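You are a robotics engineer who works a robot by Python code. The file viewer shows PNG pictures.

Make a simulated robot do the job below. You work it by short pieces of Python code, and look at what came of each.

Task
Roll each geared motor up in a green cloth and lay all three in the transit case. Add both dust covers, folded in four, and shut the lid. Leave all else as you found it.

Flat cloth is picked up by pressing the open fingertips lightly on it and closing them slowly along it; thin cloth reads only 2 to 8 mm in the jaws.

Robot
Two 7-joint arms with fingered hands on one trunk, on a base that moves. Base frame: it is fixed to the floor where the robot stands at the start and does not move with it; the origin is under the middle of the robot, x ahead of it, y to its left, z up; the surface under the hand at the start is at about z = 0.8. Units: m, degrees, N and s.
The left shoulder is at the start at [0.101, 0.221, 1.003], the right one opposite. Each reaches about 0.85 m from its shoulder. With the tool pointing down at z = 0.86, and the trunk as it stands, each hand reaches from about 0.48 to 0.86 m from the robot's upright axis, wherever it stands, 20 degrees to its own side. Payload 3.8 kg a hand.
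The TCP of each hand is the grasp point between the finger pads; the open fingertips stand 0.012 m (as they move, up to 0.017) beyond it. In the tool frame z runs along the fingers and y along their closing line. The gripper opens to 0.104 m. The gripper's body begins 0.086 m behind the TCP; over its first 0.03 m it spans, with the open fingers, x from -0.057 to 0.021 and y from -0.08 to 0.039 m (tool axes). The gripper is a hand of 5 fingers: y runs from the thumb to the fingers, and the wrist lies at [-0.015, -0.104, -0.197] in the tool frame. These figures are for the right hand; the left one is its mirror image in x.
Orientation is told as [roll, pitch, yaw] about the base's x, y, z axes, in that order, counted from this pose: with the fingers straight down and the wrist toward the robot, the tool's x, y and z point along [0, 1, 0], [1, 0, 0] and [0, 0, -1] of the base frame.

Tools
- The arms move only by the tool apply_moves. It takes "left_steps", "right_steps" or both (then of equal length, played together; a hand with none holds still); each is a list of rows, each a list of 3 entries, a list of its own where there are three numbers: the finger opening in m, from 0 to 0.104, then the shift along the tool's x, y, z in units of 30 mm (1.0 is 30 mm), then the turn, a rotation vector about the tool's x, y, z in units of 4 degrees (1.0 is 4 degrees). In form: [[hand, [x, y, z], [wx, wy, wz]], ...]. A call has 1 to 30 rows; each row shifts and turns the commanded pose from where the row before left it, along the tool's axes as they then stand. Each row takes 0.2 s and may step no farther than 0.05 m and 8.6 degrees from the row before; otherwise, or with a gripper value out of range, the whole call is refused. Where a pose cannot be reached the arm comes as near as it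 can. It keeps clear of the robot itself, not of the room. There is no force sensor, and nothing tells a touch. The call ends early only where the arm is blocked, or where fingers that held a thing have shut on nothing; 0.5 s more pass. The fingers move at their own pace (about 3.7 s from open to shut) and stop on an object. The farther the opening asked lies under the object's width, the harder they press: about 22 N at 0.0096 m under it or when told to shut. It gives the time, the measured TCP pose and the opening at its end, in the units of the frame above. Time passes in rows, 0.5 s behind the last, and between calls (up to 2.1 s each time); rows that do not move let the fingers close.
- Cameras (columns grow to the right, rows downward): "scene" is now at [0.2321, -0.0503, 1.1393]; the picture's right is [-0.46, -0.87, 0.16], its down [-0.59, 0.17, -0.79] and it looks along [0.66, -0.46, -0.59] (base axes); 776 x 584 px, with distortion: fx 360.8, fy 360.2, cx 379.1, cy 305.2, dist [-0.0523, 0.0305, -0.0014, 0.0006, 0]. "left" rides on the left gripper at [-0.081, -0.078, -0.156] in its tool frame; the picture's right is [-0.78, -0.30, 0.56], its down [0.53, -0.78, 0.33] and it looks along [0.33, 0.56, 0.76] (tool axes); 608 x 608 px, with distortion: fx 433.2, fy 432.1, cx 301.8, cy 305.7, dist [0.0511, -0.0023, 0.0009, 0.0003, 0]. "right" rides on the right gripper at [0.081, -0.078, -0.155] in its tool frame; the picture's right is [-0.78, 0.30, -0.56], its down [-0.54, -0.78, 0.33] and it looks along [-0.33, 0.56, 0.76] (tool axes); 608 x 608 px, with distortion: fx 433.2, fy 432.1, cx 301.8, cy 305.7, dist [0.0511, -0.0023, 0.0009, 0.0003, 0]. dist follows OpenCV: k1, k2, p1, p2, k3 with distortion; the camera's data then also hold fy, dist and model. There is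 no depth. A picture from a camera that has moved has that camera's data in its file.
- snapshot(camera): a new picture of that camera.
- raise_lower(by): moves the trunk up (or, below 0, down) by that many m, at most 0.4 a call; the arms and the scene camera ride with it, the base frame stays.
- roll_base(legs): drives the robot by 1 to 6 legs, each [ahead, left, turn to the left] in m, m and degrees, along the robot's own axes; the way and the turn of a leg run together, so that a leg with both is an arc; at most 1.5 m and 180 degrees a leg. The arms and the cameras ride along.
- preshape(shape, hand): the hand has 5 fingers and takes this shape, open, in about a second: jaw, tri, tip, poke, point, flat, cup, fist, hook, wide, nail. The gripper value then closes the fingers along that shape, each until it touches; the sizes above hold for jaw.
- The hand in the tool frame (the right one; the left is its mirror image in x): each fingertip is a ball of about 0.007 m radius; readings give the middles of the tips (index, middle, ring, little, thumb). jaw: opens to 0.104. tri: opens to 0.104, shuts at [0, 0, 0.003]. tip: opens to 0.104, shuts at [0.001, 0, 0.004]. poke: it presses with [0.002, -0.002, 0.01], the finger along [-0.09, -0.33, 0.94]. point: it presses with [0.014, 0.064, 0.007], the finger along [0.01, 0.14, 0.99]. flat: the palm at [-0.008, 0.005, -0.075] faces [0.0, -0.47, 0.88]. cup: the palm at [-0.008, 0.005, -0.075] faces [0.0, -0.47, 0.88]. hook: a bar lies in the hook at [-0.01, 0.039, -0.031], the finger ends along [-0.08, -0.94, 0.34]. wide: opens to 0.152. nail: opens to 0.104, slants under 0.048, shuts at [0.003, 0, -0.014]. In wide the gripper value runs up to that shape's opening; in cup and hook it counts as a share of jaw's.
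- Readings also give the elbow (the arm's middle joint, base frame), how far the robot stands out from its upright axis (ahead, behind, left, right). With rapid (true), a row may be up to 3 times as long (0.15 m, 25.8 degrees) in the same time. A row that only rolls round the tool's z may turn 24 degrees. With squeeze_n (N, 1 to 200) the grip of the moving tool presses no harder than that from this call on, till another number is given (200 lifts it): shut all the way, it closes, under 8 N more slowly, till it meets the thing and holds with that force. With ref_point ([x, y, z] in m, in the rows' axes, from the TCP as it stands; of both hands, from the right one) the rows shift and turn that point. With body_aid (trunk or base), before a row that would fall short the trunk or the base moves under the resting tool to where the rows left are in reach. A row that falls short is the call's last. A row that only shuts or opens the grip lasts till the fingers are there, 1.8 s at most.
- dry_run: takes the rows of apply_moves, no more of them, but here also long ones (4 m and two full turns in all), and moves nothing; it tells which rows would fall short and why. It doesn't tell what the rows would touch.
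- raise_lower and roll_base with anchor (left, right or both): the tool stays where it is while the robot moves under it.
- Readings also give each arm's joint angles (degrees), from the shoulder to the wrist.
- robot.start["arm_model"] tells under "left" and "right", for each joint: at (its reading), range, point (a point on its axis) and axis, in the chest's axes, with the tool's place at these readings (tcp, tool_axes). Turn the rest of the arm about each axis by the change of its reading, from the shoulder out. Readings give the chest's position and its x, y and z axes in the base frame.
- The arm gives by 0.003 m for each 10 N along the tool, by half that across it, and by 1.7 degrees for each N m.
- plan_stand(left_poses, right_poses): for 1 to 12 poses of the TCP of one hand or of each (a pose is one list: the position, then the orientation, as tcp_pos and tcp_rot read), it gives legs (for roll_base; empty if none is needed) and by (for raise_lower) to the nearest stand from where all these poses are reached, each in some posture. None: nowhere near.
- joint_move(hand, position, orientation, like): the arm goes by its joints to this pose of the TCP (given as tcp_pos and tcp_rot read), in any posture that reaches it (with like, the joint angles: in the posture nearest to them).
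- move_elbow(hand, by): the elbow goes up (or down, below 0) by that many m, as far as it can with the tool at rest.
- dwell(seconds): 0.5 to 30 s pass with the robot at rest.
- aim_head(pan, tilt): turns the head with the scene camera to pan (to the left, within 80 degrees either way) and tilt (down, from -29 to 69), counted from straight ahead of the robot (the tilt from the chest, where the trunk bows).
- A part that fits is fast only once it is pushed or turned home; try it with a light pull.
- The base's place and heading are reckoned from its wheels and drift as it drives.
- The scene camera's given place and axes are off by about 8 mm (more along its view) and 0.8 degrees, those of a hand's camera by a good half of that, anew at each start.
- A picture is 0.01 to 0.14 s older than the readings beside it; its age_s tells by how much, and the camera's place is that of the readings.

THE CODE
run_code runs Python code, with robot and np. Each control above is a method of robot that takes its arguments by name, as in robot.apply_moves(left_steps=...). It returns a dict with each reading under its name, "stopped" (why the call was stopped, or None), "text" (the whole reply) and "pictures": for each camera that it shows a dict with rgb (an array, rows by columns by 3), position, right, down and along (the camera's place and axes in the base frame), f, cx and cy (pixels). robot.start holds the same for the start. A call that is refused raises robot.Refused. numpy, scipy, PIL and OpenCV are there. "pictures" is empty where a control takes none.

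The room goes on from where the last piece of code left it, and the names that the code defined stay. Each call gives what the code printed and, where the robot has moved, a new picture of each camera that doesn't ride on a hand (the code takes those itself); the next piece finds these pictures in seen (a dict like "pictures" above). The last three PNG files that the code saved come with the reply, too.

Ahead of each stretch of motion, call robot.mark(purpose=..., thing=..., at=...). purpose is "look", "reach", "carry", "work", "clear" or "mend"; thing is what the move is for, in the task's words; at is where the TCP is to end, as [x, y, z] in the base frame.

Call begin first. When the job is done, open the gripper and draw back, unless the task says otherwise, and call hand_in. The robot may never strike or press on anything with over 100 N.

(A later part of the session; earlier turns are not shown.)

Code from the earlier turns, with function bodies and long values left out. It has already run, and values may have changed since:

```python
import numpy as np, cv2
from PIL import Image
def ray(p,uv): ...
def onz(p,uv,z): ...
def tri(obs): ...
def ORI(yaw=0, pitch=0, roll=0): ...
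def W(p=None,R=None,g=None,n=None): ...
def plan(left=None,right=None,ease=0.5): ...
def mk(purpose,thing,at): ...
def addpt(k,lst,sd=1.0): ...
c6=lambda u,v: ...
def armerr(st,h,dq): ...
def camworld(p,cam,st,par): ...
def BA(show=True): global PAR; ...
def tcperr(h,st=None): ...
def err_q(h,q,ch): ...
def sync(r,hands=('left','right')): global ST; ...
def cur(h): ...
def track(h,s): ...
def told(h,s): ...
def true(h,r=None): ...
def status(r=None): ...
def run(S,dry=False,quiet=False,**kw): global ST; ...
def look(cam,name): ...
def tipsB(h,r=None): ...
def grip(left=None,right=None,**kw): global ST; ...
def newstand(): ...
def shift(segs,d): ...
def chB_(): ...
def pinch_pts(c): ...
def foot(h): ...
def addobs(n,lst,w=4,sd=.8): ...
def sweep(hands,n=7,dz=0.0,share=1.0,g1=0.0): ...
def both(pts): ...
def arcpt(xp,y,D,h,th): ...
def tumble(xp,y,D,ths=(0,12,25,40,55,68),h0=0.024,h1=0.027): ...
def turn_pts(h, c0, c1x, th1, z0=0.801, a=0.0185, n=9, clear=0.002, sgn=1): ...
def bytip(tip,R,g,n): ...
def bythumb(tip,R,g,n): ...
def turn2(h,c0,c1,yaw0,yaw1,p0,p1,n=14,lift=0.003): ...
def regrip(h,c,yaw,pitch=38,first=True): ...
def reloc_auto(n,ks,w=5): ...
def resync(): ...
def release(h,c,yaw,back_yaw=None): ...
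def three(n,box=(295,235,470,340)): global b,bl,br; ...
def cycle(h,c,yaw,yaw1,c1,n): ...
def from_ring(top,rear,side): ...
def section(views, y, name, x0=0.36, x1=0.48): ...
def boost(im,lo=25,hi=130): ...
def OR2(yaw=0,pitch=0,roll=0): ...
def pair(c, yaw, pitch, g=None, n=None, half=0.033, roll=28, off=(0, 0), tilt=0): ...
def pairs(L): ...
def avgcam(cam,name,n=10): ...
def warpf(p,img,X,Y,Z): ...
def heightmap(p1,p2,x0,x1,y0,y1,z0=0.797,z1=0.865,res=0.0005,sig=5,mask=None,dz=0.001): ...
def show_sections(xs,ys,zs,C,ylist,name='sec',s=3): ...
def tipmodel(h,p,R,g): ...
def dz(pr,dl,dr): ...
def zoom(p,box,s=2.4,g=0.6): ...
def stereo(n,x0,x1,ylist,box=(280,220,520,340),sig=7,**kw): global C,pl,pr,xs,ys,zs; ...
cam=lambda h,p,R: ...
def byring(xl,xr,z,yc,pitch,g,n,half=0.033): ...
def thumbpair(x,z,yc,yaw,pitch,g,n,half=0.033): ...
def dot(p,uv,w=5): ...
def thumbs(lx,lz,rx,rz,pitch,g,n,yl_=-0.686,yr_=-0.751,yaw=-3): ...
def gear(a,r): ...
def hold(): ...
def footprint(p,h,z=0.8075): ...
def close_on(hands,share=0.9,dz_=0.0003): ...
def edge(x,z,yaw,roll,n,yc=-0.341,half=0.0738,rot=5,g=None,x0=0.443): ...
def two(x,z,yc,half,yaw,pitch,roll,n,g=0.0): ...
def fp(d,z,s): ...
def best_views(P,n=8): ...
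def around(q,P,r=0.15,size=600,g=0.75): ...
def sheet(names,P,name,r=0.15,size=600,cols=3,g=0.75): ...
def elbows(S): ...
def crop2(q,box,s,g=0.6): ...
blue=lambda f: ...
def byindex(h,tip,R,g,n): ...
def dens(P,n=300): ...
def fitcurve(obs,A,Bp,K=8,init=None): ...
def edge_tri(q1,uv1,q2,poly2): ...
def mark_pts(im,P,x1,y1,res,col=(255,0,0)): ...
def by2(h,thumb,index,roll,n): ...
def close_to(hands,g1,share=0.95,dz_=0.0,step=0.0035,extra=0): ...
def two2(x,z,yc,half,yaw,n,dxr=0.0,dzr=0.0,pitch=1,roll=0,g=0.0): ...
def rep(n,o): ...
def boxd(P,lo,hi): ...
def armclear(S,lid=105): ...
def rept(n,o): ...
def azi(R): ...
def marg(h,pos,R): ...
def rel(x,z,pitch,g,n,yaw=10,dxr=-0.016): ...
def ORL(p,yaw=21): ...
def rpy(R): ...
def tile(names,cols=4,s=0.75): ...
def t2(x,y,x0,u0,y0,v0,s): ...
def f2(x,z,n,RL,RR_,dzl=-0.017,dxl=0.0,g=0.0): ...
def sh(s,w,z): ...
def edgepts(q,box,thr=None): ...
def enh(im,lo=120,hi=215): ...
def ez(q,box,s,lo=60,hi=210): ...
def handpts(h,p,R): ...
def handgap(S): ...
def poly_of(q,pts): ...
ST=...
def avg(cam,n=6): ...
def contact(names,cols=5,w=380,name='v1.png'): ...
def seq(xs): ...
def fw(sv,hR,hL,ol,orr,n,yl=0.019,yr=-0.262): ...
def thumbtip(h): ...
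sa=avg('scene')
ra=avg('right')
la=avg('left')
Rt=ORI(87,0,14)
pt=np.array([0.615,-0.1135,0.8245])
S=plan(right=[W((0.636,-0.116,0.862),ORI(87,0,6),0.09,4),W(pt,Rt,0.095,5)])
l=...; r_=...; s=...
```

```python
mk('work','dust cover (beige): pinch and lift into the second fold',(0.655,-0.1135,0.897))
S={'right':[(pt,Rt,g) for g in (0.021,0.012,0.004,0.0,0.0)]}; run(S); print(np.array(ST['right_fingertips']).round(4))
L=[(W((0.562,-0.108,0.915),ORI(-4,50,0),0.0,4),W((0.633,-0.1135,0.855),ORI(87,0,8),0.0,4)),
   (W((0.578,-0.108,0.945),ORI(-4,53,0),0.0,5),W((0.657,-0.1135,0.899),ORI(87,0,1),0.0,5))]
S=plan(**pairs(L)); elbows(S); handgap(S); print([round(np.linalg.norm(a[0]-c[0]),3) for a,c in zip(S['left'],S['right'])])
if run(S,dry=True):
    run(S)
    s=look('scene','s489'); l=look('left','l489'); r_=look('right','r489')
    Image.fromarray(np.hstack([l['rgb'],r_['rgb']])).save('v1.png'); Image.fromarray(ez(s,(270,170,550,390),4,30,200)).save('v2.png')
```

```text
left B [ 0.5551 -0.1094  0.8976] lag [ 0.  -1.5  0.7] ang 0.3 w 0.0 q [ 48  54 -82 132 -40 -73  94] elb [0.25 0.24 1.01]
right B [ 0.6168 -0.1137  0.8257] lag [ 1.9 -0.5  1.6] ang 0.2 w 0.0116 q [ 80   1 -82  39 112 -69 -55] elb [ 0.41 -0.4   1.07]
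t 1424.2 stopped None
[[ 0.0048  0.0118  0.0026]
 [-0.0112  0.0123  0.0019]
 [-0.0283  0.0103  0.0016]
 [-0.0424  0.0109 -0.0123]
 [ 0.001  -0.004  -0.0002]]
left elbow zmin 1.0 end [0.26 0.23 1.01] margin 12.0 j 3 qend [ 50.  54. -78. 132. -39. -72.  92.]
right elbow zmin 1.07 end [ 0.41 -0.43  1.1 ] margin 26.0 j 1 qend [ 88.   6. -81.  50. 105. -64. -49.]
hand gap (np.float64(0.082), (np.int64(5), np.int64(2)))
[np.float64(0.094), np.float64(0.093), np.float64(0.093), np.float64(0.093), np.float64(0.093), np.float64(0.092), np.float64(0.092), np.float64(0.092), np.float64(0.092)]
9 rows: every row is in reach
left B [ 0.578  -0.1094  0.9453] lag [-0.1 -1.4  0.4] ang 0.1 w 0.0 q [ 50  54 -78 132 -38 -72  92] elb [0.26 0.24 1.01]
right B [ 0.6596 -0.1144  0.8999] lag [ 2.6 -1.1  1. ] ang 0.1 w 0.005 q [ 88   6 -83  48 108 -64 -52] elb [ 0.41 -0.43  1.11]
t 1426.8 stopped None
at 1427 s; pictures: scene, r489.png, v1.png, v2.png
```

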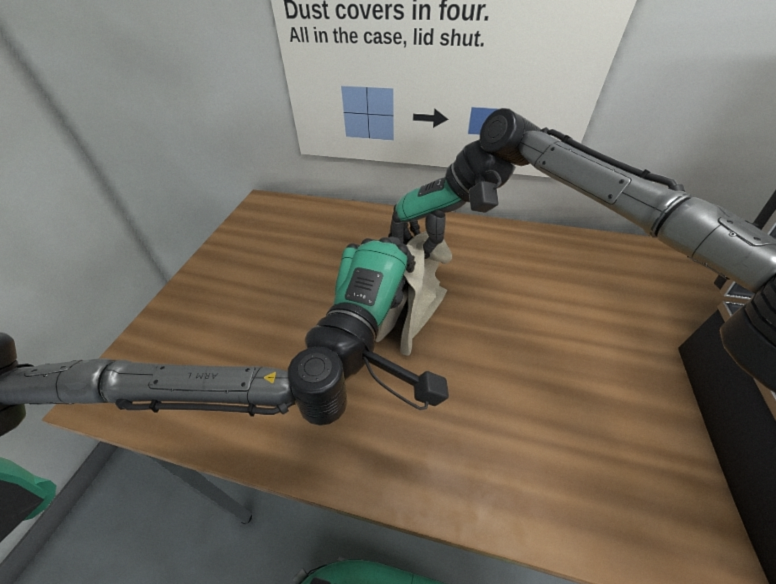

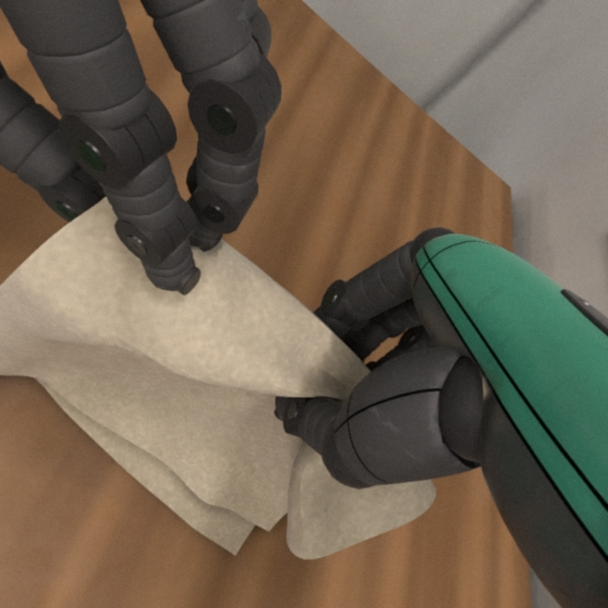

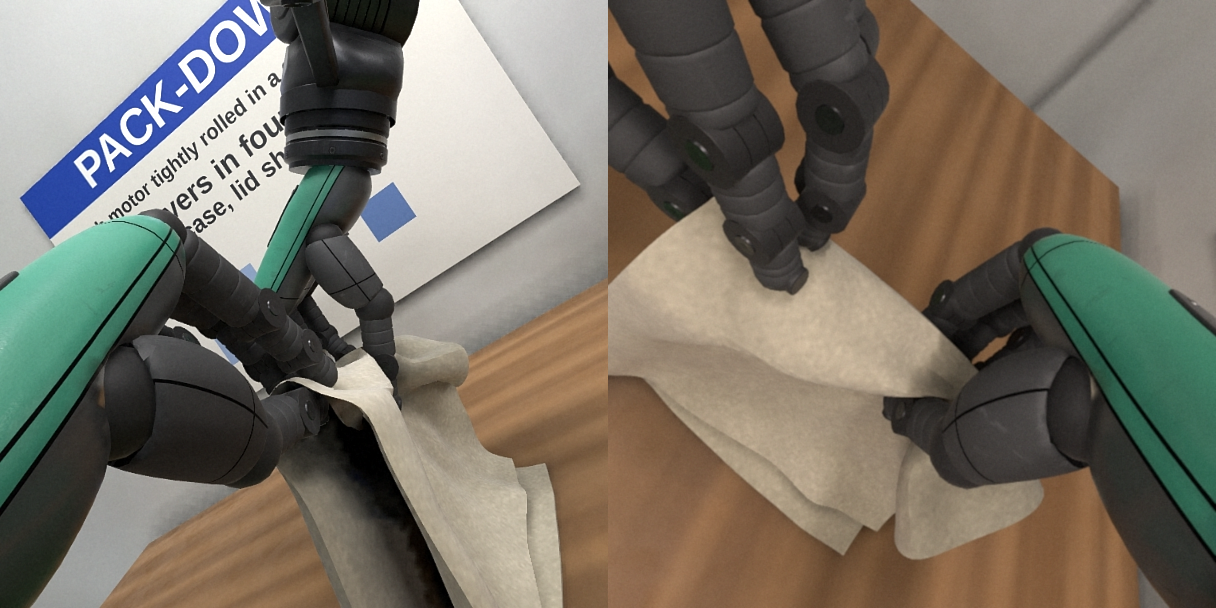

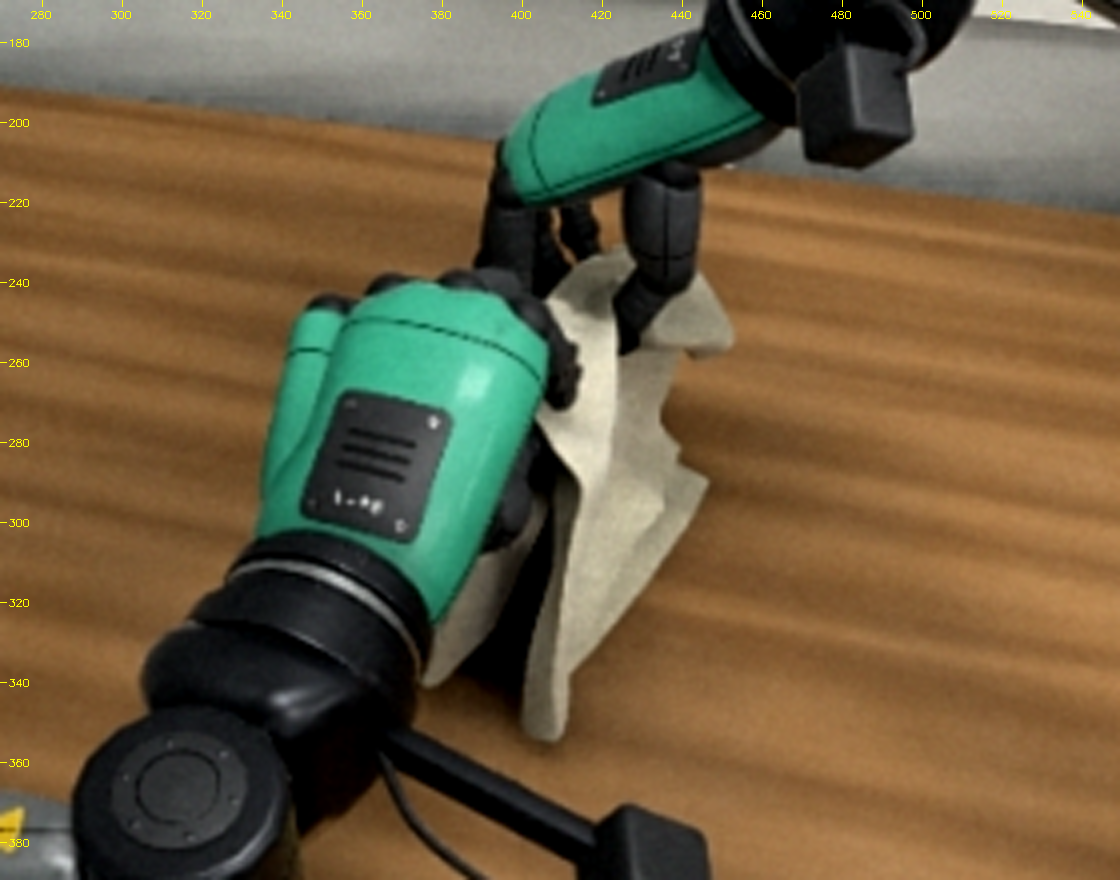

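```python
L=[(W((0.574,-0.108,0.951),ORI(-4,52,0),0.022,4),W((0.662,-0.1135,0.907),ORI(87,0,0),0.0,4)),
   (W((0.560,-0.106,0.946),ORI(-4,48,0),0.034,4),W((0.685,-0.1135,0.93),ORI(87,0,-8),0.0,4)),
   (W((0.555,-0.04,0.95),ORI(-6,36,-4),0.042,4),W((0.68,-0.12,0.96),ORI(87,0,-14),0.0,4)),
   (W((0.56,0.10,0.985),ORI(-10,16,-14),0.05,6),W((0.63,-0.16,1.0),ORI(87,0,-16),0.0,6))]
S=plan(**pairs(L)); elbows(S); handgap(S)
if run(S,dry=True):
    mk('carry','dust cover (beige), folded in four',(0.63,-0.16,1.0)); run(S); robot.dwell(seconds=0.8)
    s=look('scene','s490'); l=look('left','l490'); r_=look('right','r490')
    Image.fromarray(np.hstack([l['rgb'],r_['rgb']])).save('v1.png'); Image.fromarray(ez(s,(330,120,580,340),4,30,200)).save('v2.png')
```

```text
left elbow zmin 1.01 end [0.12 0.31 1.18] margin 2.0 j 3 qend [ 57.  99. -55. 126.  78. -29.  34.]
right elbow zmin 1.11 end [ 0.4  -0.53  1.15] margin 29.0 j 1 qend [ 97.  27. -82.  87.  94. -58. -33.]
hand gap (np.float64(0.091), (np.int64(1), np.int64(0)))
18 rows: every row is in reach
left B [0.5606 0.0988 0.986 ] lag [ 0.5 -1.2  1.1] ang 0.2 w 0.0495 q [ 59  99 -55 126  79 -30  33] elb [0.12 0.31 1.18]
right B [ 0.6314 -0.161   1.0016] lag [ 1.5 -1.2  1.8] ang 0.3 w 0.005 q [100  27 -86  86  98 -56 -35] elb [ 0.4  -0.53  1.16]
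t 1431.4 stopped None
at 1433 s; pictures: scene, r490.png, v1.png, v2.png
```

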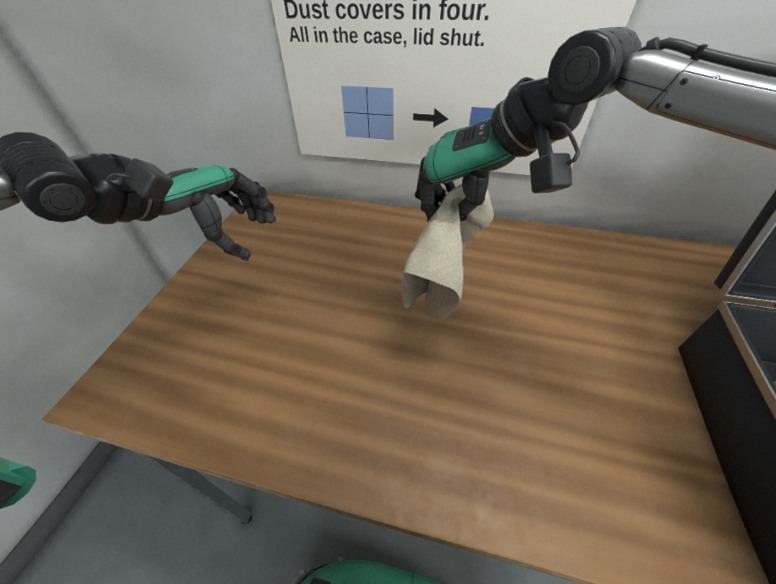

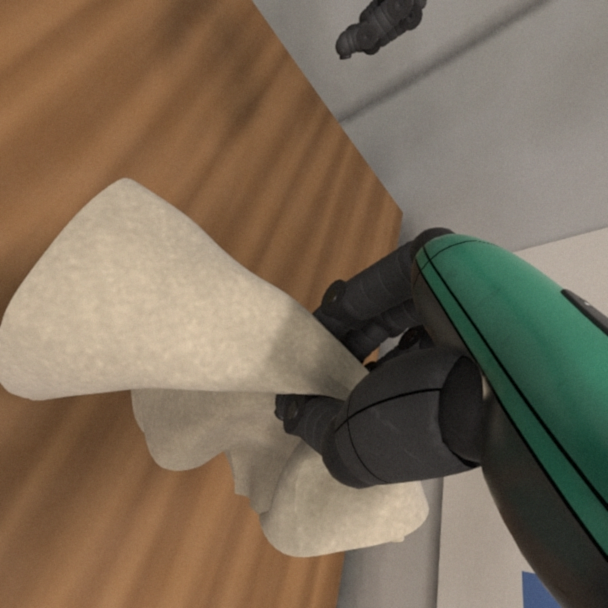

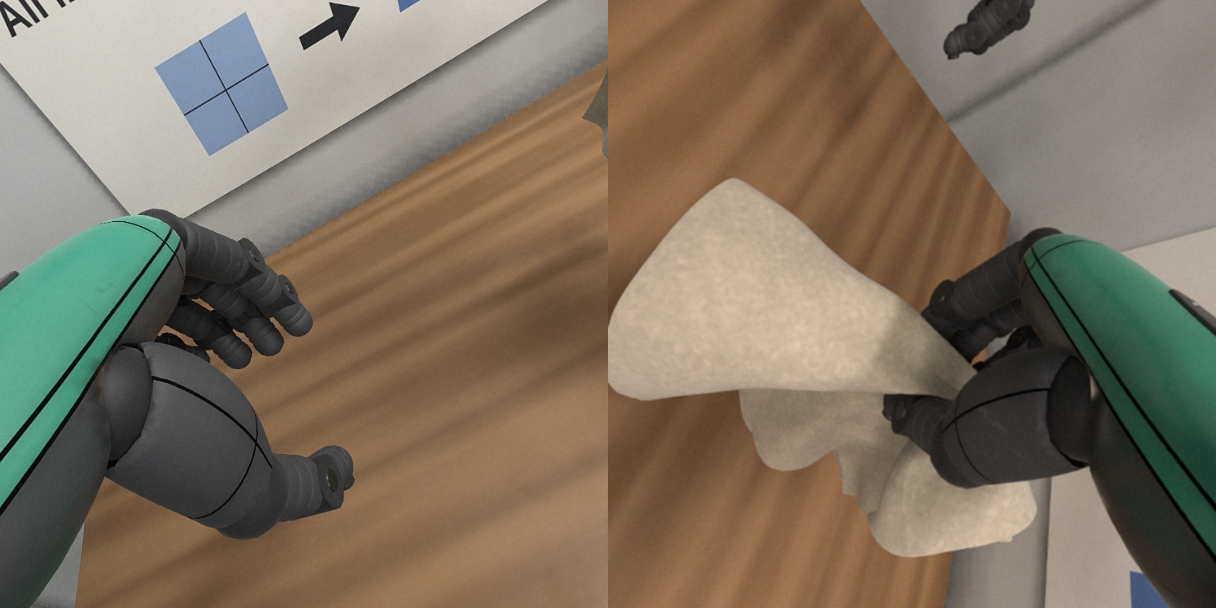

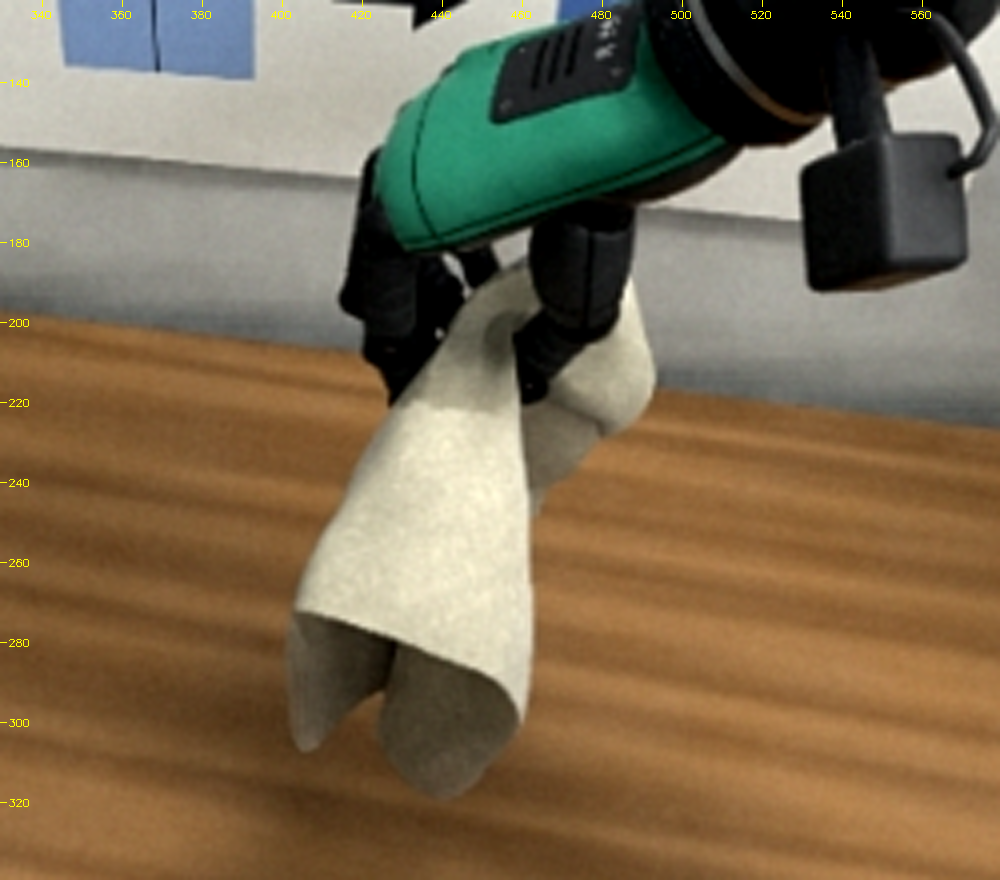

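```python
sa=avg('scene'); ra=avg('right')
Image.fromarray(ez(sa,(390,165,510,330),6,30,220)).save('v1.png'); Image.fromarray(ez(ra,(0,160,450,570),3,40,210)).save('v2.png')
print(tri([(sa,(404,272)),(ra,(126,178))]))
rim=[(126,178),(95,197),(60,235),(25,282),(5,320),(0,355),(8,385),(30,400)]
for uv in [(420,277),(435,282),(450,287),(459,296)]: print(uv,edge_tri(sa,uv,ra,rim))
far=[(410,482),(428,510),(420,528),(400,542),(350,550),(300,557),(270,540),(260,515),(275,475),(300,440)]
for uv in [(487,190),(493,212),(487,225),(478,227),(468,217)]: print('far',uv,edge_tri(sa,uv,ra,far))
low=[(132,395),(140,430),(155,462),(185,470),(228,452),(235,490),(255,510)]
for uv in [(440,318),(450,312),(458,300),(463,250),(475,235)]: print('low',uv,edge_tri(sa,uv,ra,low))
print(tipsB('right').round(3))
```

```text
(array([ 0.5296, -0.1216,  0.9852]), [array([0., 0.]), array([ 0., -0.])])
(420, 277) (array([ 0.5246, -0.1421,  0.9859]), np.float64(0.3))
(435, 282) (array([ 0.5243, -0.1604,  0.9818]), np.float64(0.6))
(450, 287) (array([ 0.5262, -0.1787,  0.9757]), np.float64(0.2))
(459, 296) (array([ 0.5383, -0.1914,  0.9505]), np.float64(0.0))
far (487, 190) (array([ 0.6827, -0.2049,  1.0181]), np.float64(0.2))
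far (493, 212) (array([ 0.6566, -0.2174,  1.0015]), np.float64(0.4))
far (487, 225) (array([ 0.6645, -0.214 ,  0.9741]), np.float64(0.0))
far (478, 227) (array([ 0.6415, -0.2013,  0.9847]), np.float64(0.0))
far (468, 217) (array([ 0.6307, -0.1856,  1.0058]), np.float64(0.1))
low (440, 318) (array([ 0.7699, -0.1526,  0.6404]), np.float64(24.8))
low (450, 312) (array([ 0.7298, -0.1707,  0.7157]), np.float64(36.4))
low (458, 300) (array([ 0.6828, -0.1836,  0.8018]), np.float64(36.0))
low (463, 250) (array([ 0.6393, -0.1867,  0.9432]), np.float64(0.0))
low (475, 235) (array([ 0.6015, -0.198 ,  1.0002]), np.float64(0.0))
[[ 0.625 -0.148  0.995]
 [ 0.644 -0.151  1.   ]
 [ 0.658 -0.156  1.008]
 [ 0.668 -0.157  1.025]
 [ 0.629 -0.165  1.   ]]
at 1433 s; pictures: tmp_right.png, v1.png, v2.png
```

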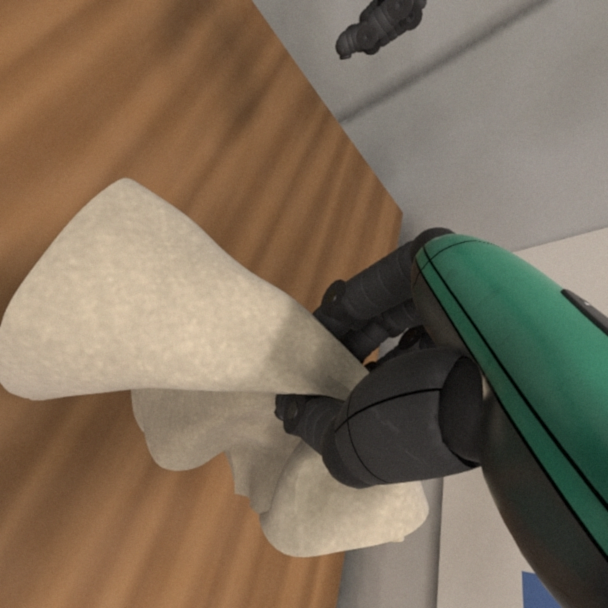

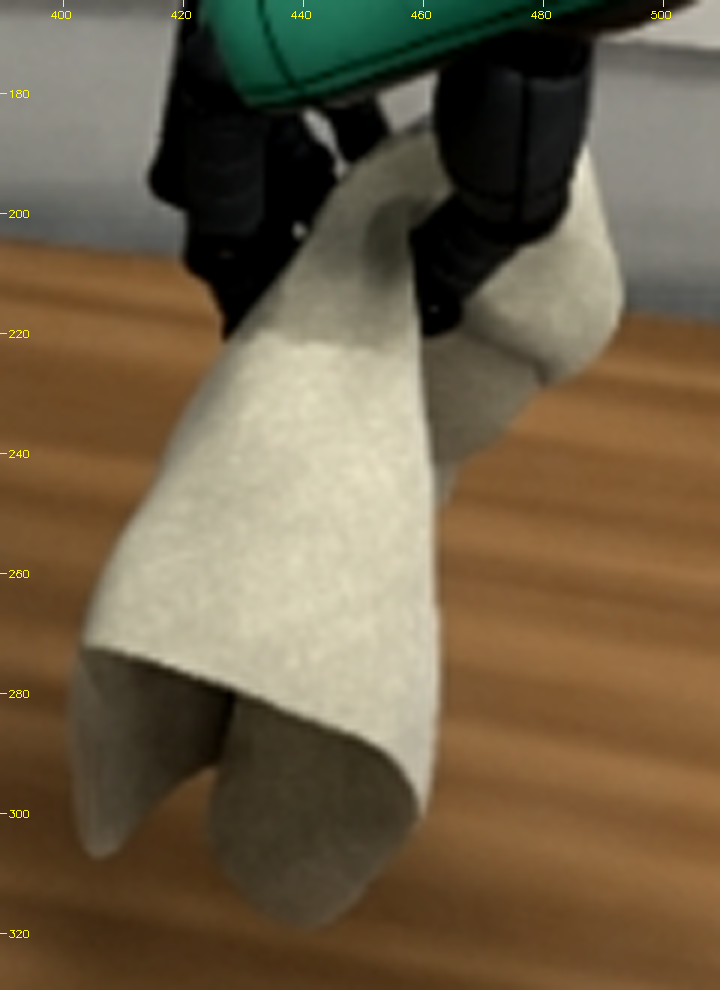

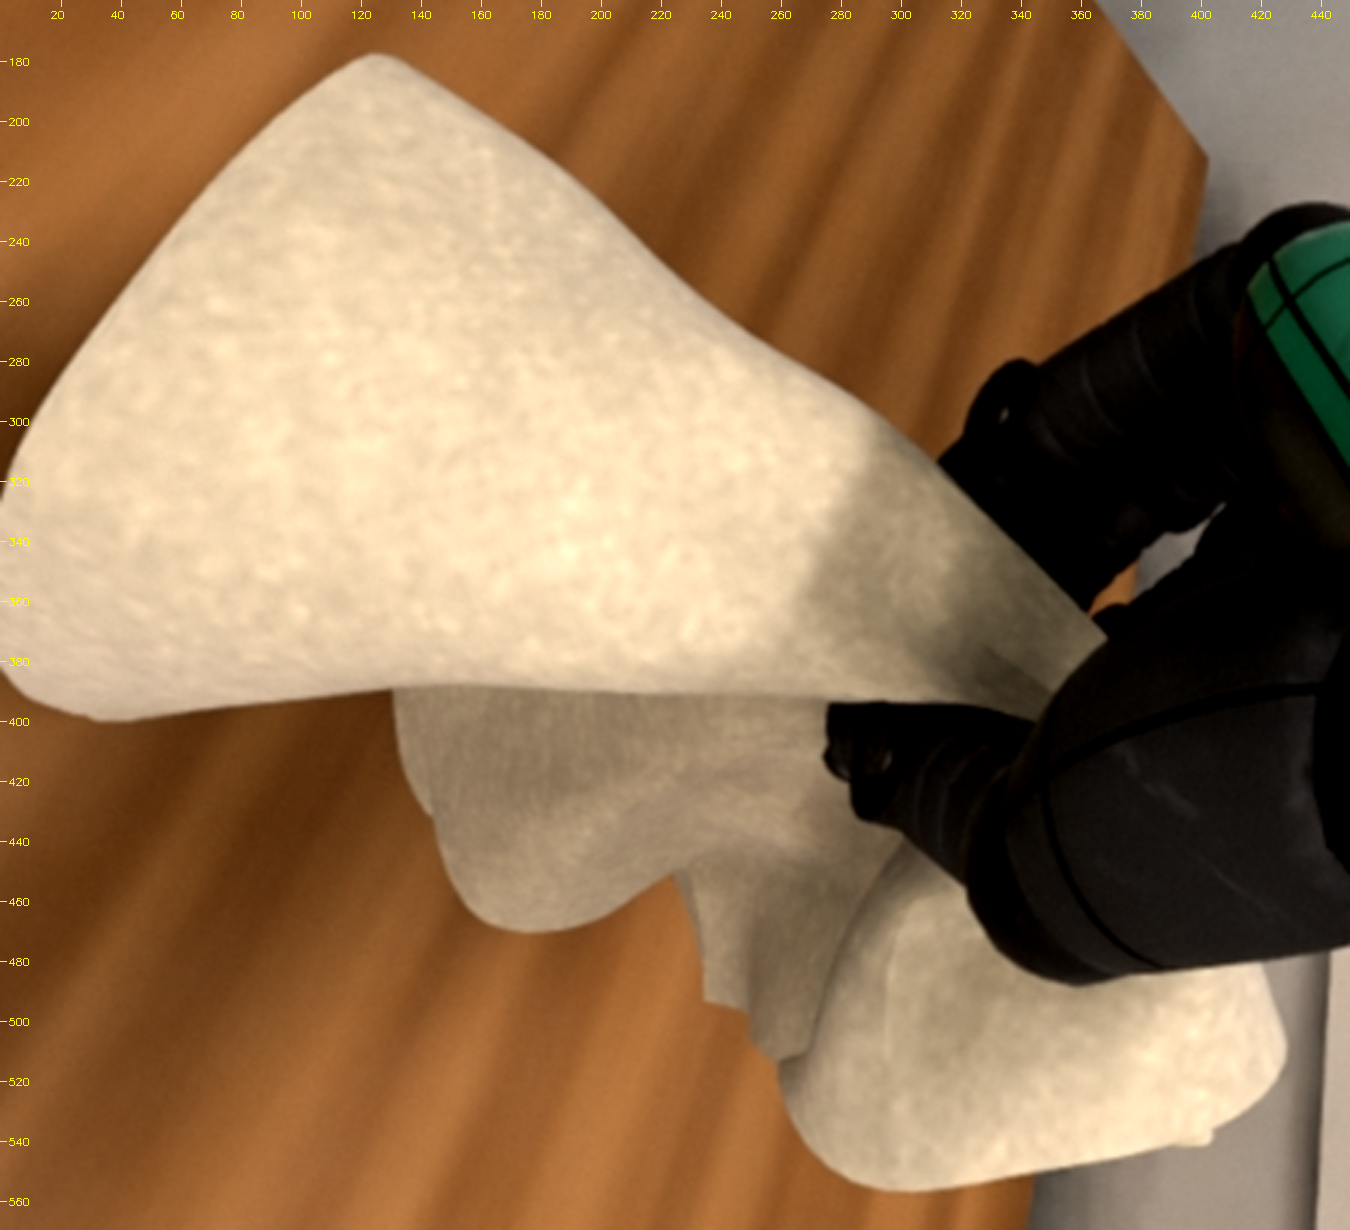

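```python
ch=chB_()
print('here',[((pt_,rl),marg('left',(0.545,-0.155,0.97),ORI(-88,pt_,rl))) for pt_,rl in [(0,0),(0,25),(10,25),(20,25),(20,10)]],marg('right',(0.635,-0.16,1.0),ORI(92,0,4)))
for by in (-0.62,-0.70,-0.78,-0.86):
    d=-0.205-by
    print(by,'L',[marg('left',(0.405,y+d,z),ORI(-88,p_,15)) for y,z,p_ in [(-0.99,1.07,5),(-0.99,0.95,10),(-0.93,0.89,20),(-0.885,0.84,25)]],
      'R',[marg('right',(0.495,y+d,z),ORI(95,p_,0)) for y,z,p_ in [(-0.99,1.07,0),(-0.99,0.95,-5),(-0.93,0.89,-18),(-0.885,0.84,-25)]])
def handcloud(h,p,R,g):
    # spheres (x,y,z,r) of the right hand in the tool frame
    P=[]
    for x,zo in ((0.008,0),(-0.011,0),(-0.030,-0.003),(-0.047,-0.014)):
        for y,z in ((g/2+0.007,0.003),(g/2*0.8+0.022,-0.018),(g/2*0.5+0.036,-0.04),(0.032+g/8,-0.062),(0.024,-0.085)): P.append((x,y,z+zo*(1+z/0.085),0.0095))
    for x in (0.008,-0.017,-0.043):
        for y,z in ((0.0,-0.105),(-0.025,-0.12),(-0.05,-0.135)): P.append((x,y,z,0.018))
    for y,z,r in ((-g/2-0.008,0.002,0.008),(-g/2*0.8-0.025,-0.017,0.01),(-0.035-g/4,-0.04,0.013),(-0.04-g/8,-0.07,0.018),(-0.035,-0.095,0.02)): P.append((0,y,z,r))
    P+=[(-0.015,-0.075,-0.16,0.04),(-0.015,-0.104,-0.197,0.048),(0.081,-0.078,-0.16,0.024),(0.045,-0.09,-0.175,0.014)]
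    P=np.array(P); 
    if h=='left': P[:,0]*=-1
    return np.array(p)+P[:,:3]@R.T,P[:,3]
def gap2(a,c):
    A,ra_=handcloud('left',*a); C,rc_=handcloud('right',*c); D=np.linalg.norm(A[:,None]-C[None],axis=2)-ra_[:,None]-rc_[None]; return D.min().round(3),np.unravel_index(D.argmin(),D.shape)
for rlL,rlR in [(10,4),(20,4),(30,4),(20,10),(30,-5)]:
    print(rlL,rlR,gap2(((0.543,-0.155,0.985),ORI(-88,5,rlL),0.08),((0.635,-0.16,1.0),ORI(92,0,rlR),0.005)),gap2(((0.543,-0.155,1.0),ORI(-88,20,rlL),0.005),((0.635,-0.16,1.0),ORI(92,-22,rlR),0.005)))
```

```text
here [((0, 0), 42.0), ((0, 25), 22.0), ((10, 25), 23.0), ((20, 25), 26.0), ((20, 10), 34.0)] 35.0
-0.62 L [-1, 3.0, 21.0, 31.0] R [14.0, 27.0, 35.0, 33.0]
-0.7 L [16.0, 19.0, 32.0, 30.0] R [21.0, 32.0, 31.0, 32.0]
-0.78 L [31.0, 29.0, 20.0, 20.0] R [27.0, 33.0, 31.0, 35.0]
-0.86 L [22.0, 16.0, 11.0, 14.0] R [32.0, 31.0, 35.0, 40.0]
10 4 (np.float64(0.032), (np.int64(15), np.int64(30))) (np.float64(0.029), (np.int64(15), np.int64(0)))
20 4 (np.float64(0.036), (np.int64(15), np.int64(30))) (np.float64(0.037), (np.int64(15), np.int64(1)))
30 4 (np.float64(0.042), (np.int64(15), np.int64(30))) (np.float64(0.044), (np.int64(15), np.int64(1)))
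20 10 (np.float64(0.037), (np.int64(15), np.int64(30))) (np.float64(0.036), (np.int64(15), np.int64(0)))
30 -5 (np.float64(0.036), (np.int64(15), np.int64(31))) (np.float64(0.037), (np.int64(15), np.int64(31)))
at 1433 s; pictures: none, as the robot has not moved
```

```python
L=[(W((0.52,0.02,0.99),ORI(-45,10,-3),0.072,7),W((0.64,-0.165,1.0),ORI(89,0,-6),0.0,7)),
   (W((0.475,-0.10,0.99),ORI(-78,5,7),0.094,7),W((0.652,-0.17,1.0),ORI(90,0,3),0.0,7)),
   (W((0.472,-0.155,0.992),ORI(-88,3,10),0.098,4),W((0.653,-0.17,1.0),ORI(90,0,4),0.0,4))]
S=plan(**pairs(L)); elbows(S); print(min(gap2(a,c)[0] for a,c in zip(S['left'],S['right'])))
if run(S,dry=True):
    mk('reach','dust cover (beige): near end of the crest',(0.555,-0.16,0.99)); run(S); robot.dwell(seconds=0.6)
    s=look('scene','s491'); l=look('left','l491'); r_=look('right','r491')
    Image.fromarray(np.hstack([l['rgb'],r_['rgb']])).save('v1.png'); Image.fromarray(ez(s,(330,120,580,340),4,30,200)).save('v2.png')
```

```text
left elbow zmin 1.08 end [0.3  0.24 1.08] margin 14.0 j 3 qend [ 72.  53. -57. 127.  91. -68. -24.]
right elbow zmin 1.15 end [ 0.42 -0.46  1.15] margin 36.0 j 1 qend [ 96.  13. -78.  54. 112. -77. -49.]
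0.086
18 rows: every row is in reach
left B [ 0.472  -0.157   0.9924] lag [-0.1 -2.2  0.5] ang 0.2 w 0.0957 q [ 75  54 -59 126  92 -66 -24] elb [0.3  0.24 1.09]
right B [ 0.6551 -0.1705  1.0011] lag [ 2.1 -0.8  1.4] ang 0.2 w 0.005 q [ 97  13 -80  52 114 -77 -51] elb [ 0.42 -0.46  1.15]
t 1436.8 stopped None
at 1438 s; pictures: scene, r491.png, v1.png, v2.png
```

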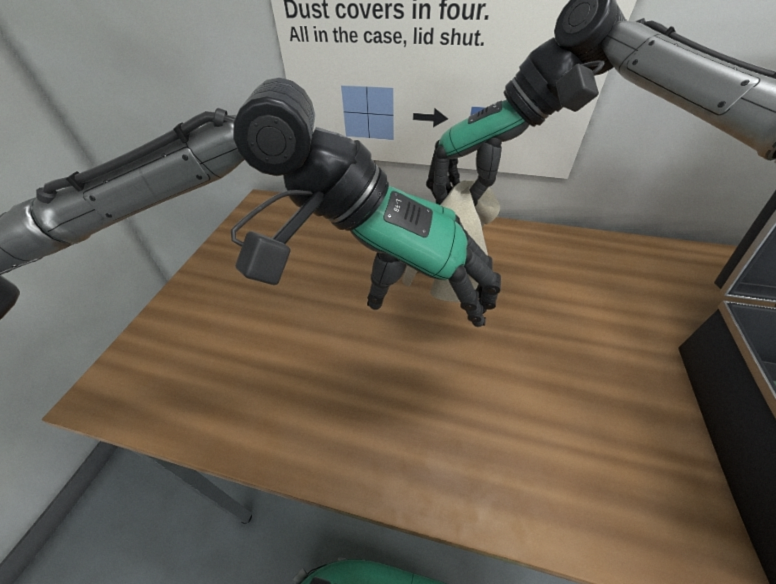

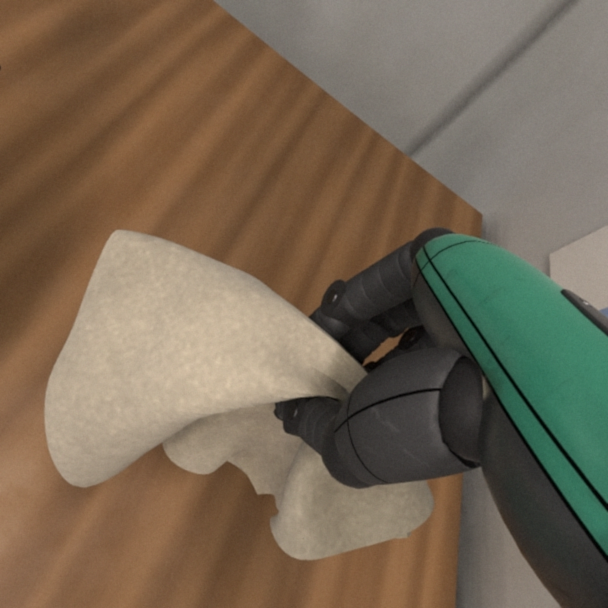

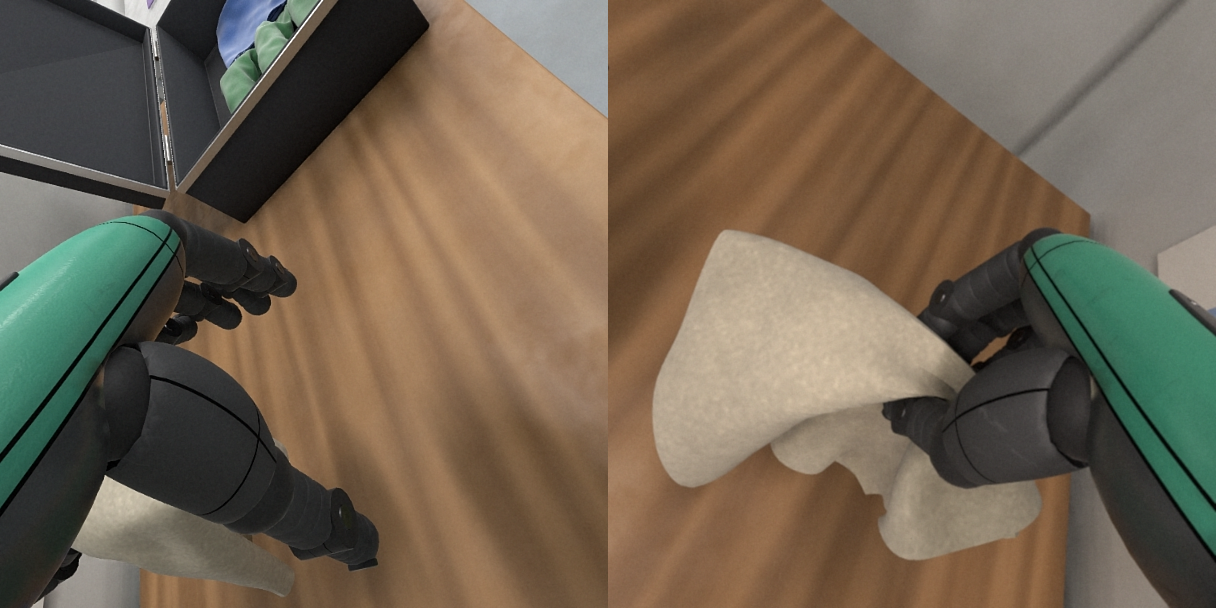

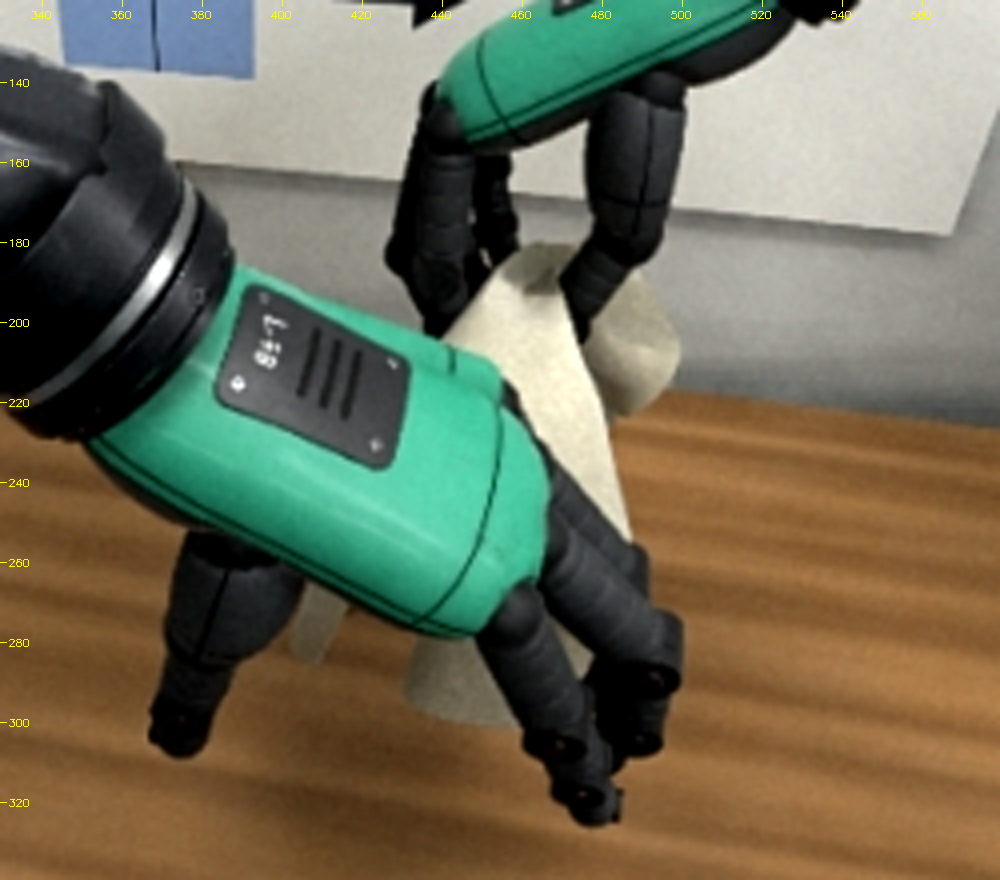

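```python
pR=true('right')[0]
def onsph(q,uv,C,r):
    v=ray(q,uv)[0]; o=q['position']-C; b=v@o; d=b*b-(o@o-r*r)
    return [(q['position']+v*t).round(3).tolist() for t in ((-b-np.sqrt(d)),(-b+np.sqrt(d)))] if d>0 else ('miss',(q['position']-v*b).round(3),round(np.sqrt(o@o-b*b),3))
for uv in [(118,231),(95,275),(70,335),(48,385),(46,430),(60,470),(85,486)]: print(uv,onsph(r_,uv,pR,0.11))
print(edge_tri(r_,(118,231),l,[(78,535),(80,552),(130,565),(200,577),(288,597)]))
Image.fromarray(ez(l,(40,420,340,608),4,20,200)).save('v1.png')
print(tri([(s,(406,283)),(l,(290,595))]))
```

```text
(118, 231) [[0.569, -0.188, 1.067], [0.554, -0.133, 0.981]]
(95, 275) [[0.571, -0.199, 1.065], [0.554, -0.149, 0.962]]
(70, 335) [[0.573, -0.213, 1.061], [0.559, -0.174, 0.947]]
(48, 385) [[0.575, -0.223, 1.056], [0.564, -0.197, 0.945]]
(46, 430) [[0.58, -0.23, 1.054], [0.574, -0.213, 0.94]]
(60, 470) [[0.586, -0.236, 1.056], [0.587, -0.224, 0.933]]
(85, 486) [[0.592, -0.238, 1.061], [0.6, -0.225, 0.923]]
(array([ 0.5497, -0.1015,  0.9422]), np.float64(40.3))
(array([ 0.6367, -0.1042,  0.861 ]), [array([ 0.1, -0.8]), array([ 1.7, -0.7])])
at 1438 s; pictures: v1.png
```

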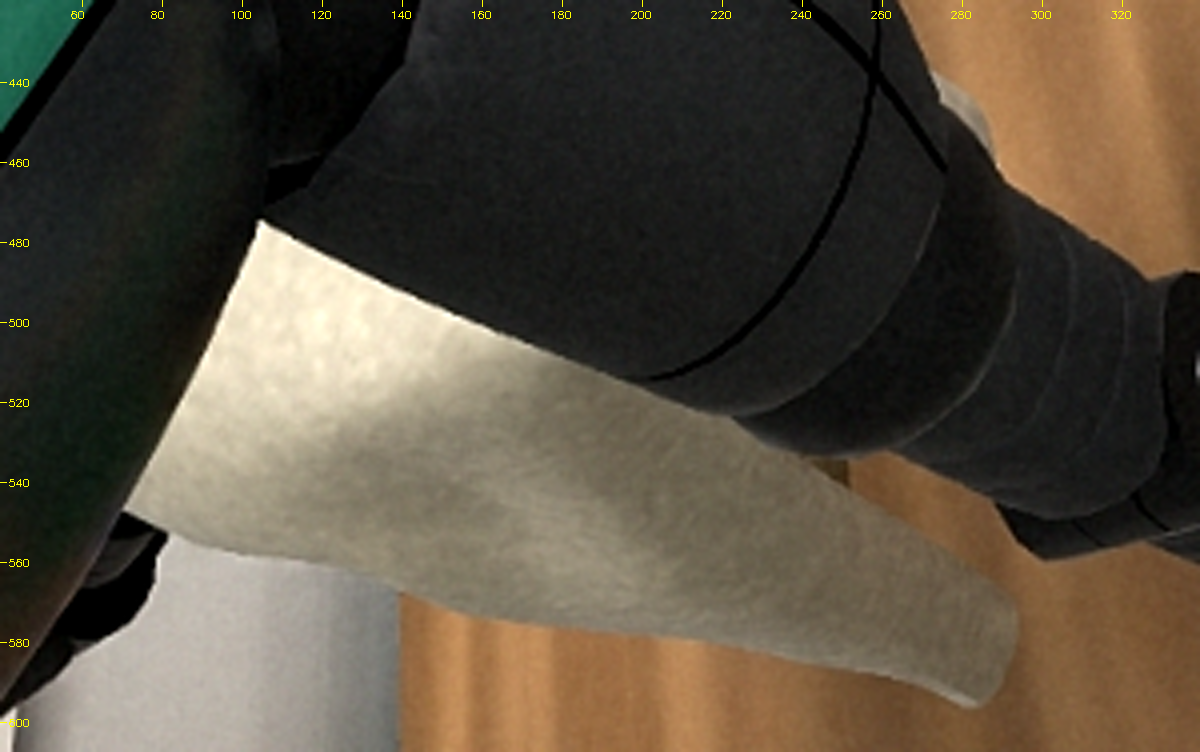

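```python
S=plan(left=[W((0.485,-0.12,1.0),ORI(-88,22,10),0.08,4),W((0.505,-0.125,0.99),ORI(-88,36,10),0.062,4)],right=[W((0.653,-0.17,1.0),ORI(90,-4,0),0.0,4),W((0.653,-0.17,1.0),ORI(90,-8,-4),0.0,4)])
elbows(S); print(min(gap2(a,c)[0] for a,c in zip(S['left'],S['right'])))
del S['right']
if run(S,dry=True):
    run(S); robot.dwell(seconds=0.5)
    s=look('scene','s492'); l=look('left','l492'); r_=look('right','r492')
    Image.fromarray(np.hstack([l['rgb'],r_['rgb']])).save('v1.png'); Image.fromarray(ez(s,(330,120,580,340),4,30,200)).save('v2.png')
    print(tipsB('left').round(3))
```

```text
left elbow zmin 1.05 end [0.23 0.27 1.05] margin 17.0 j 3 qend [ 48.  64. -43. 115. 132. -50. -74.]
right elbow zmin 1.16 end [ 0.41 -0.47  1.17] margin 36.0 j 1 qend [100.  14. -83.  62. 105. -74. -44.]
0.079
8 rows: every row is in reach
left B [ 0.505  -0.126   0.9909] lag [-0.1 -1.   0.9] ang 0.3 w 0.0607 q [ 48  64 -43 115 132 -50 -74] elb [0.23 0.27 1.05]
right B [ 0.6552 -0.1704  1.0011] lag [ 2.2 -0.6  1.4] ang 0.2 w 0.005 q [ 97  13 -80  52 114 -77 -51] elb [ 0.42 -0.46  1.15]
t 1439.9 stopped None
[[ 0.497 -0.16   1.009]
 [ 0.513 -0.159  1.013]
 [ 0.529 -0.158  1.017]
 [ 0.542 -0.15   1.031]
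 [ 0.509 -0.098  0.967]]
at 1441 s; pictures: scene, r492.png, v1.png, v2.png
```

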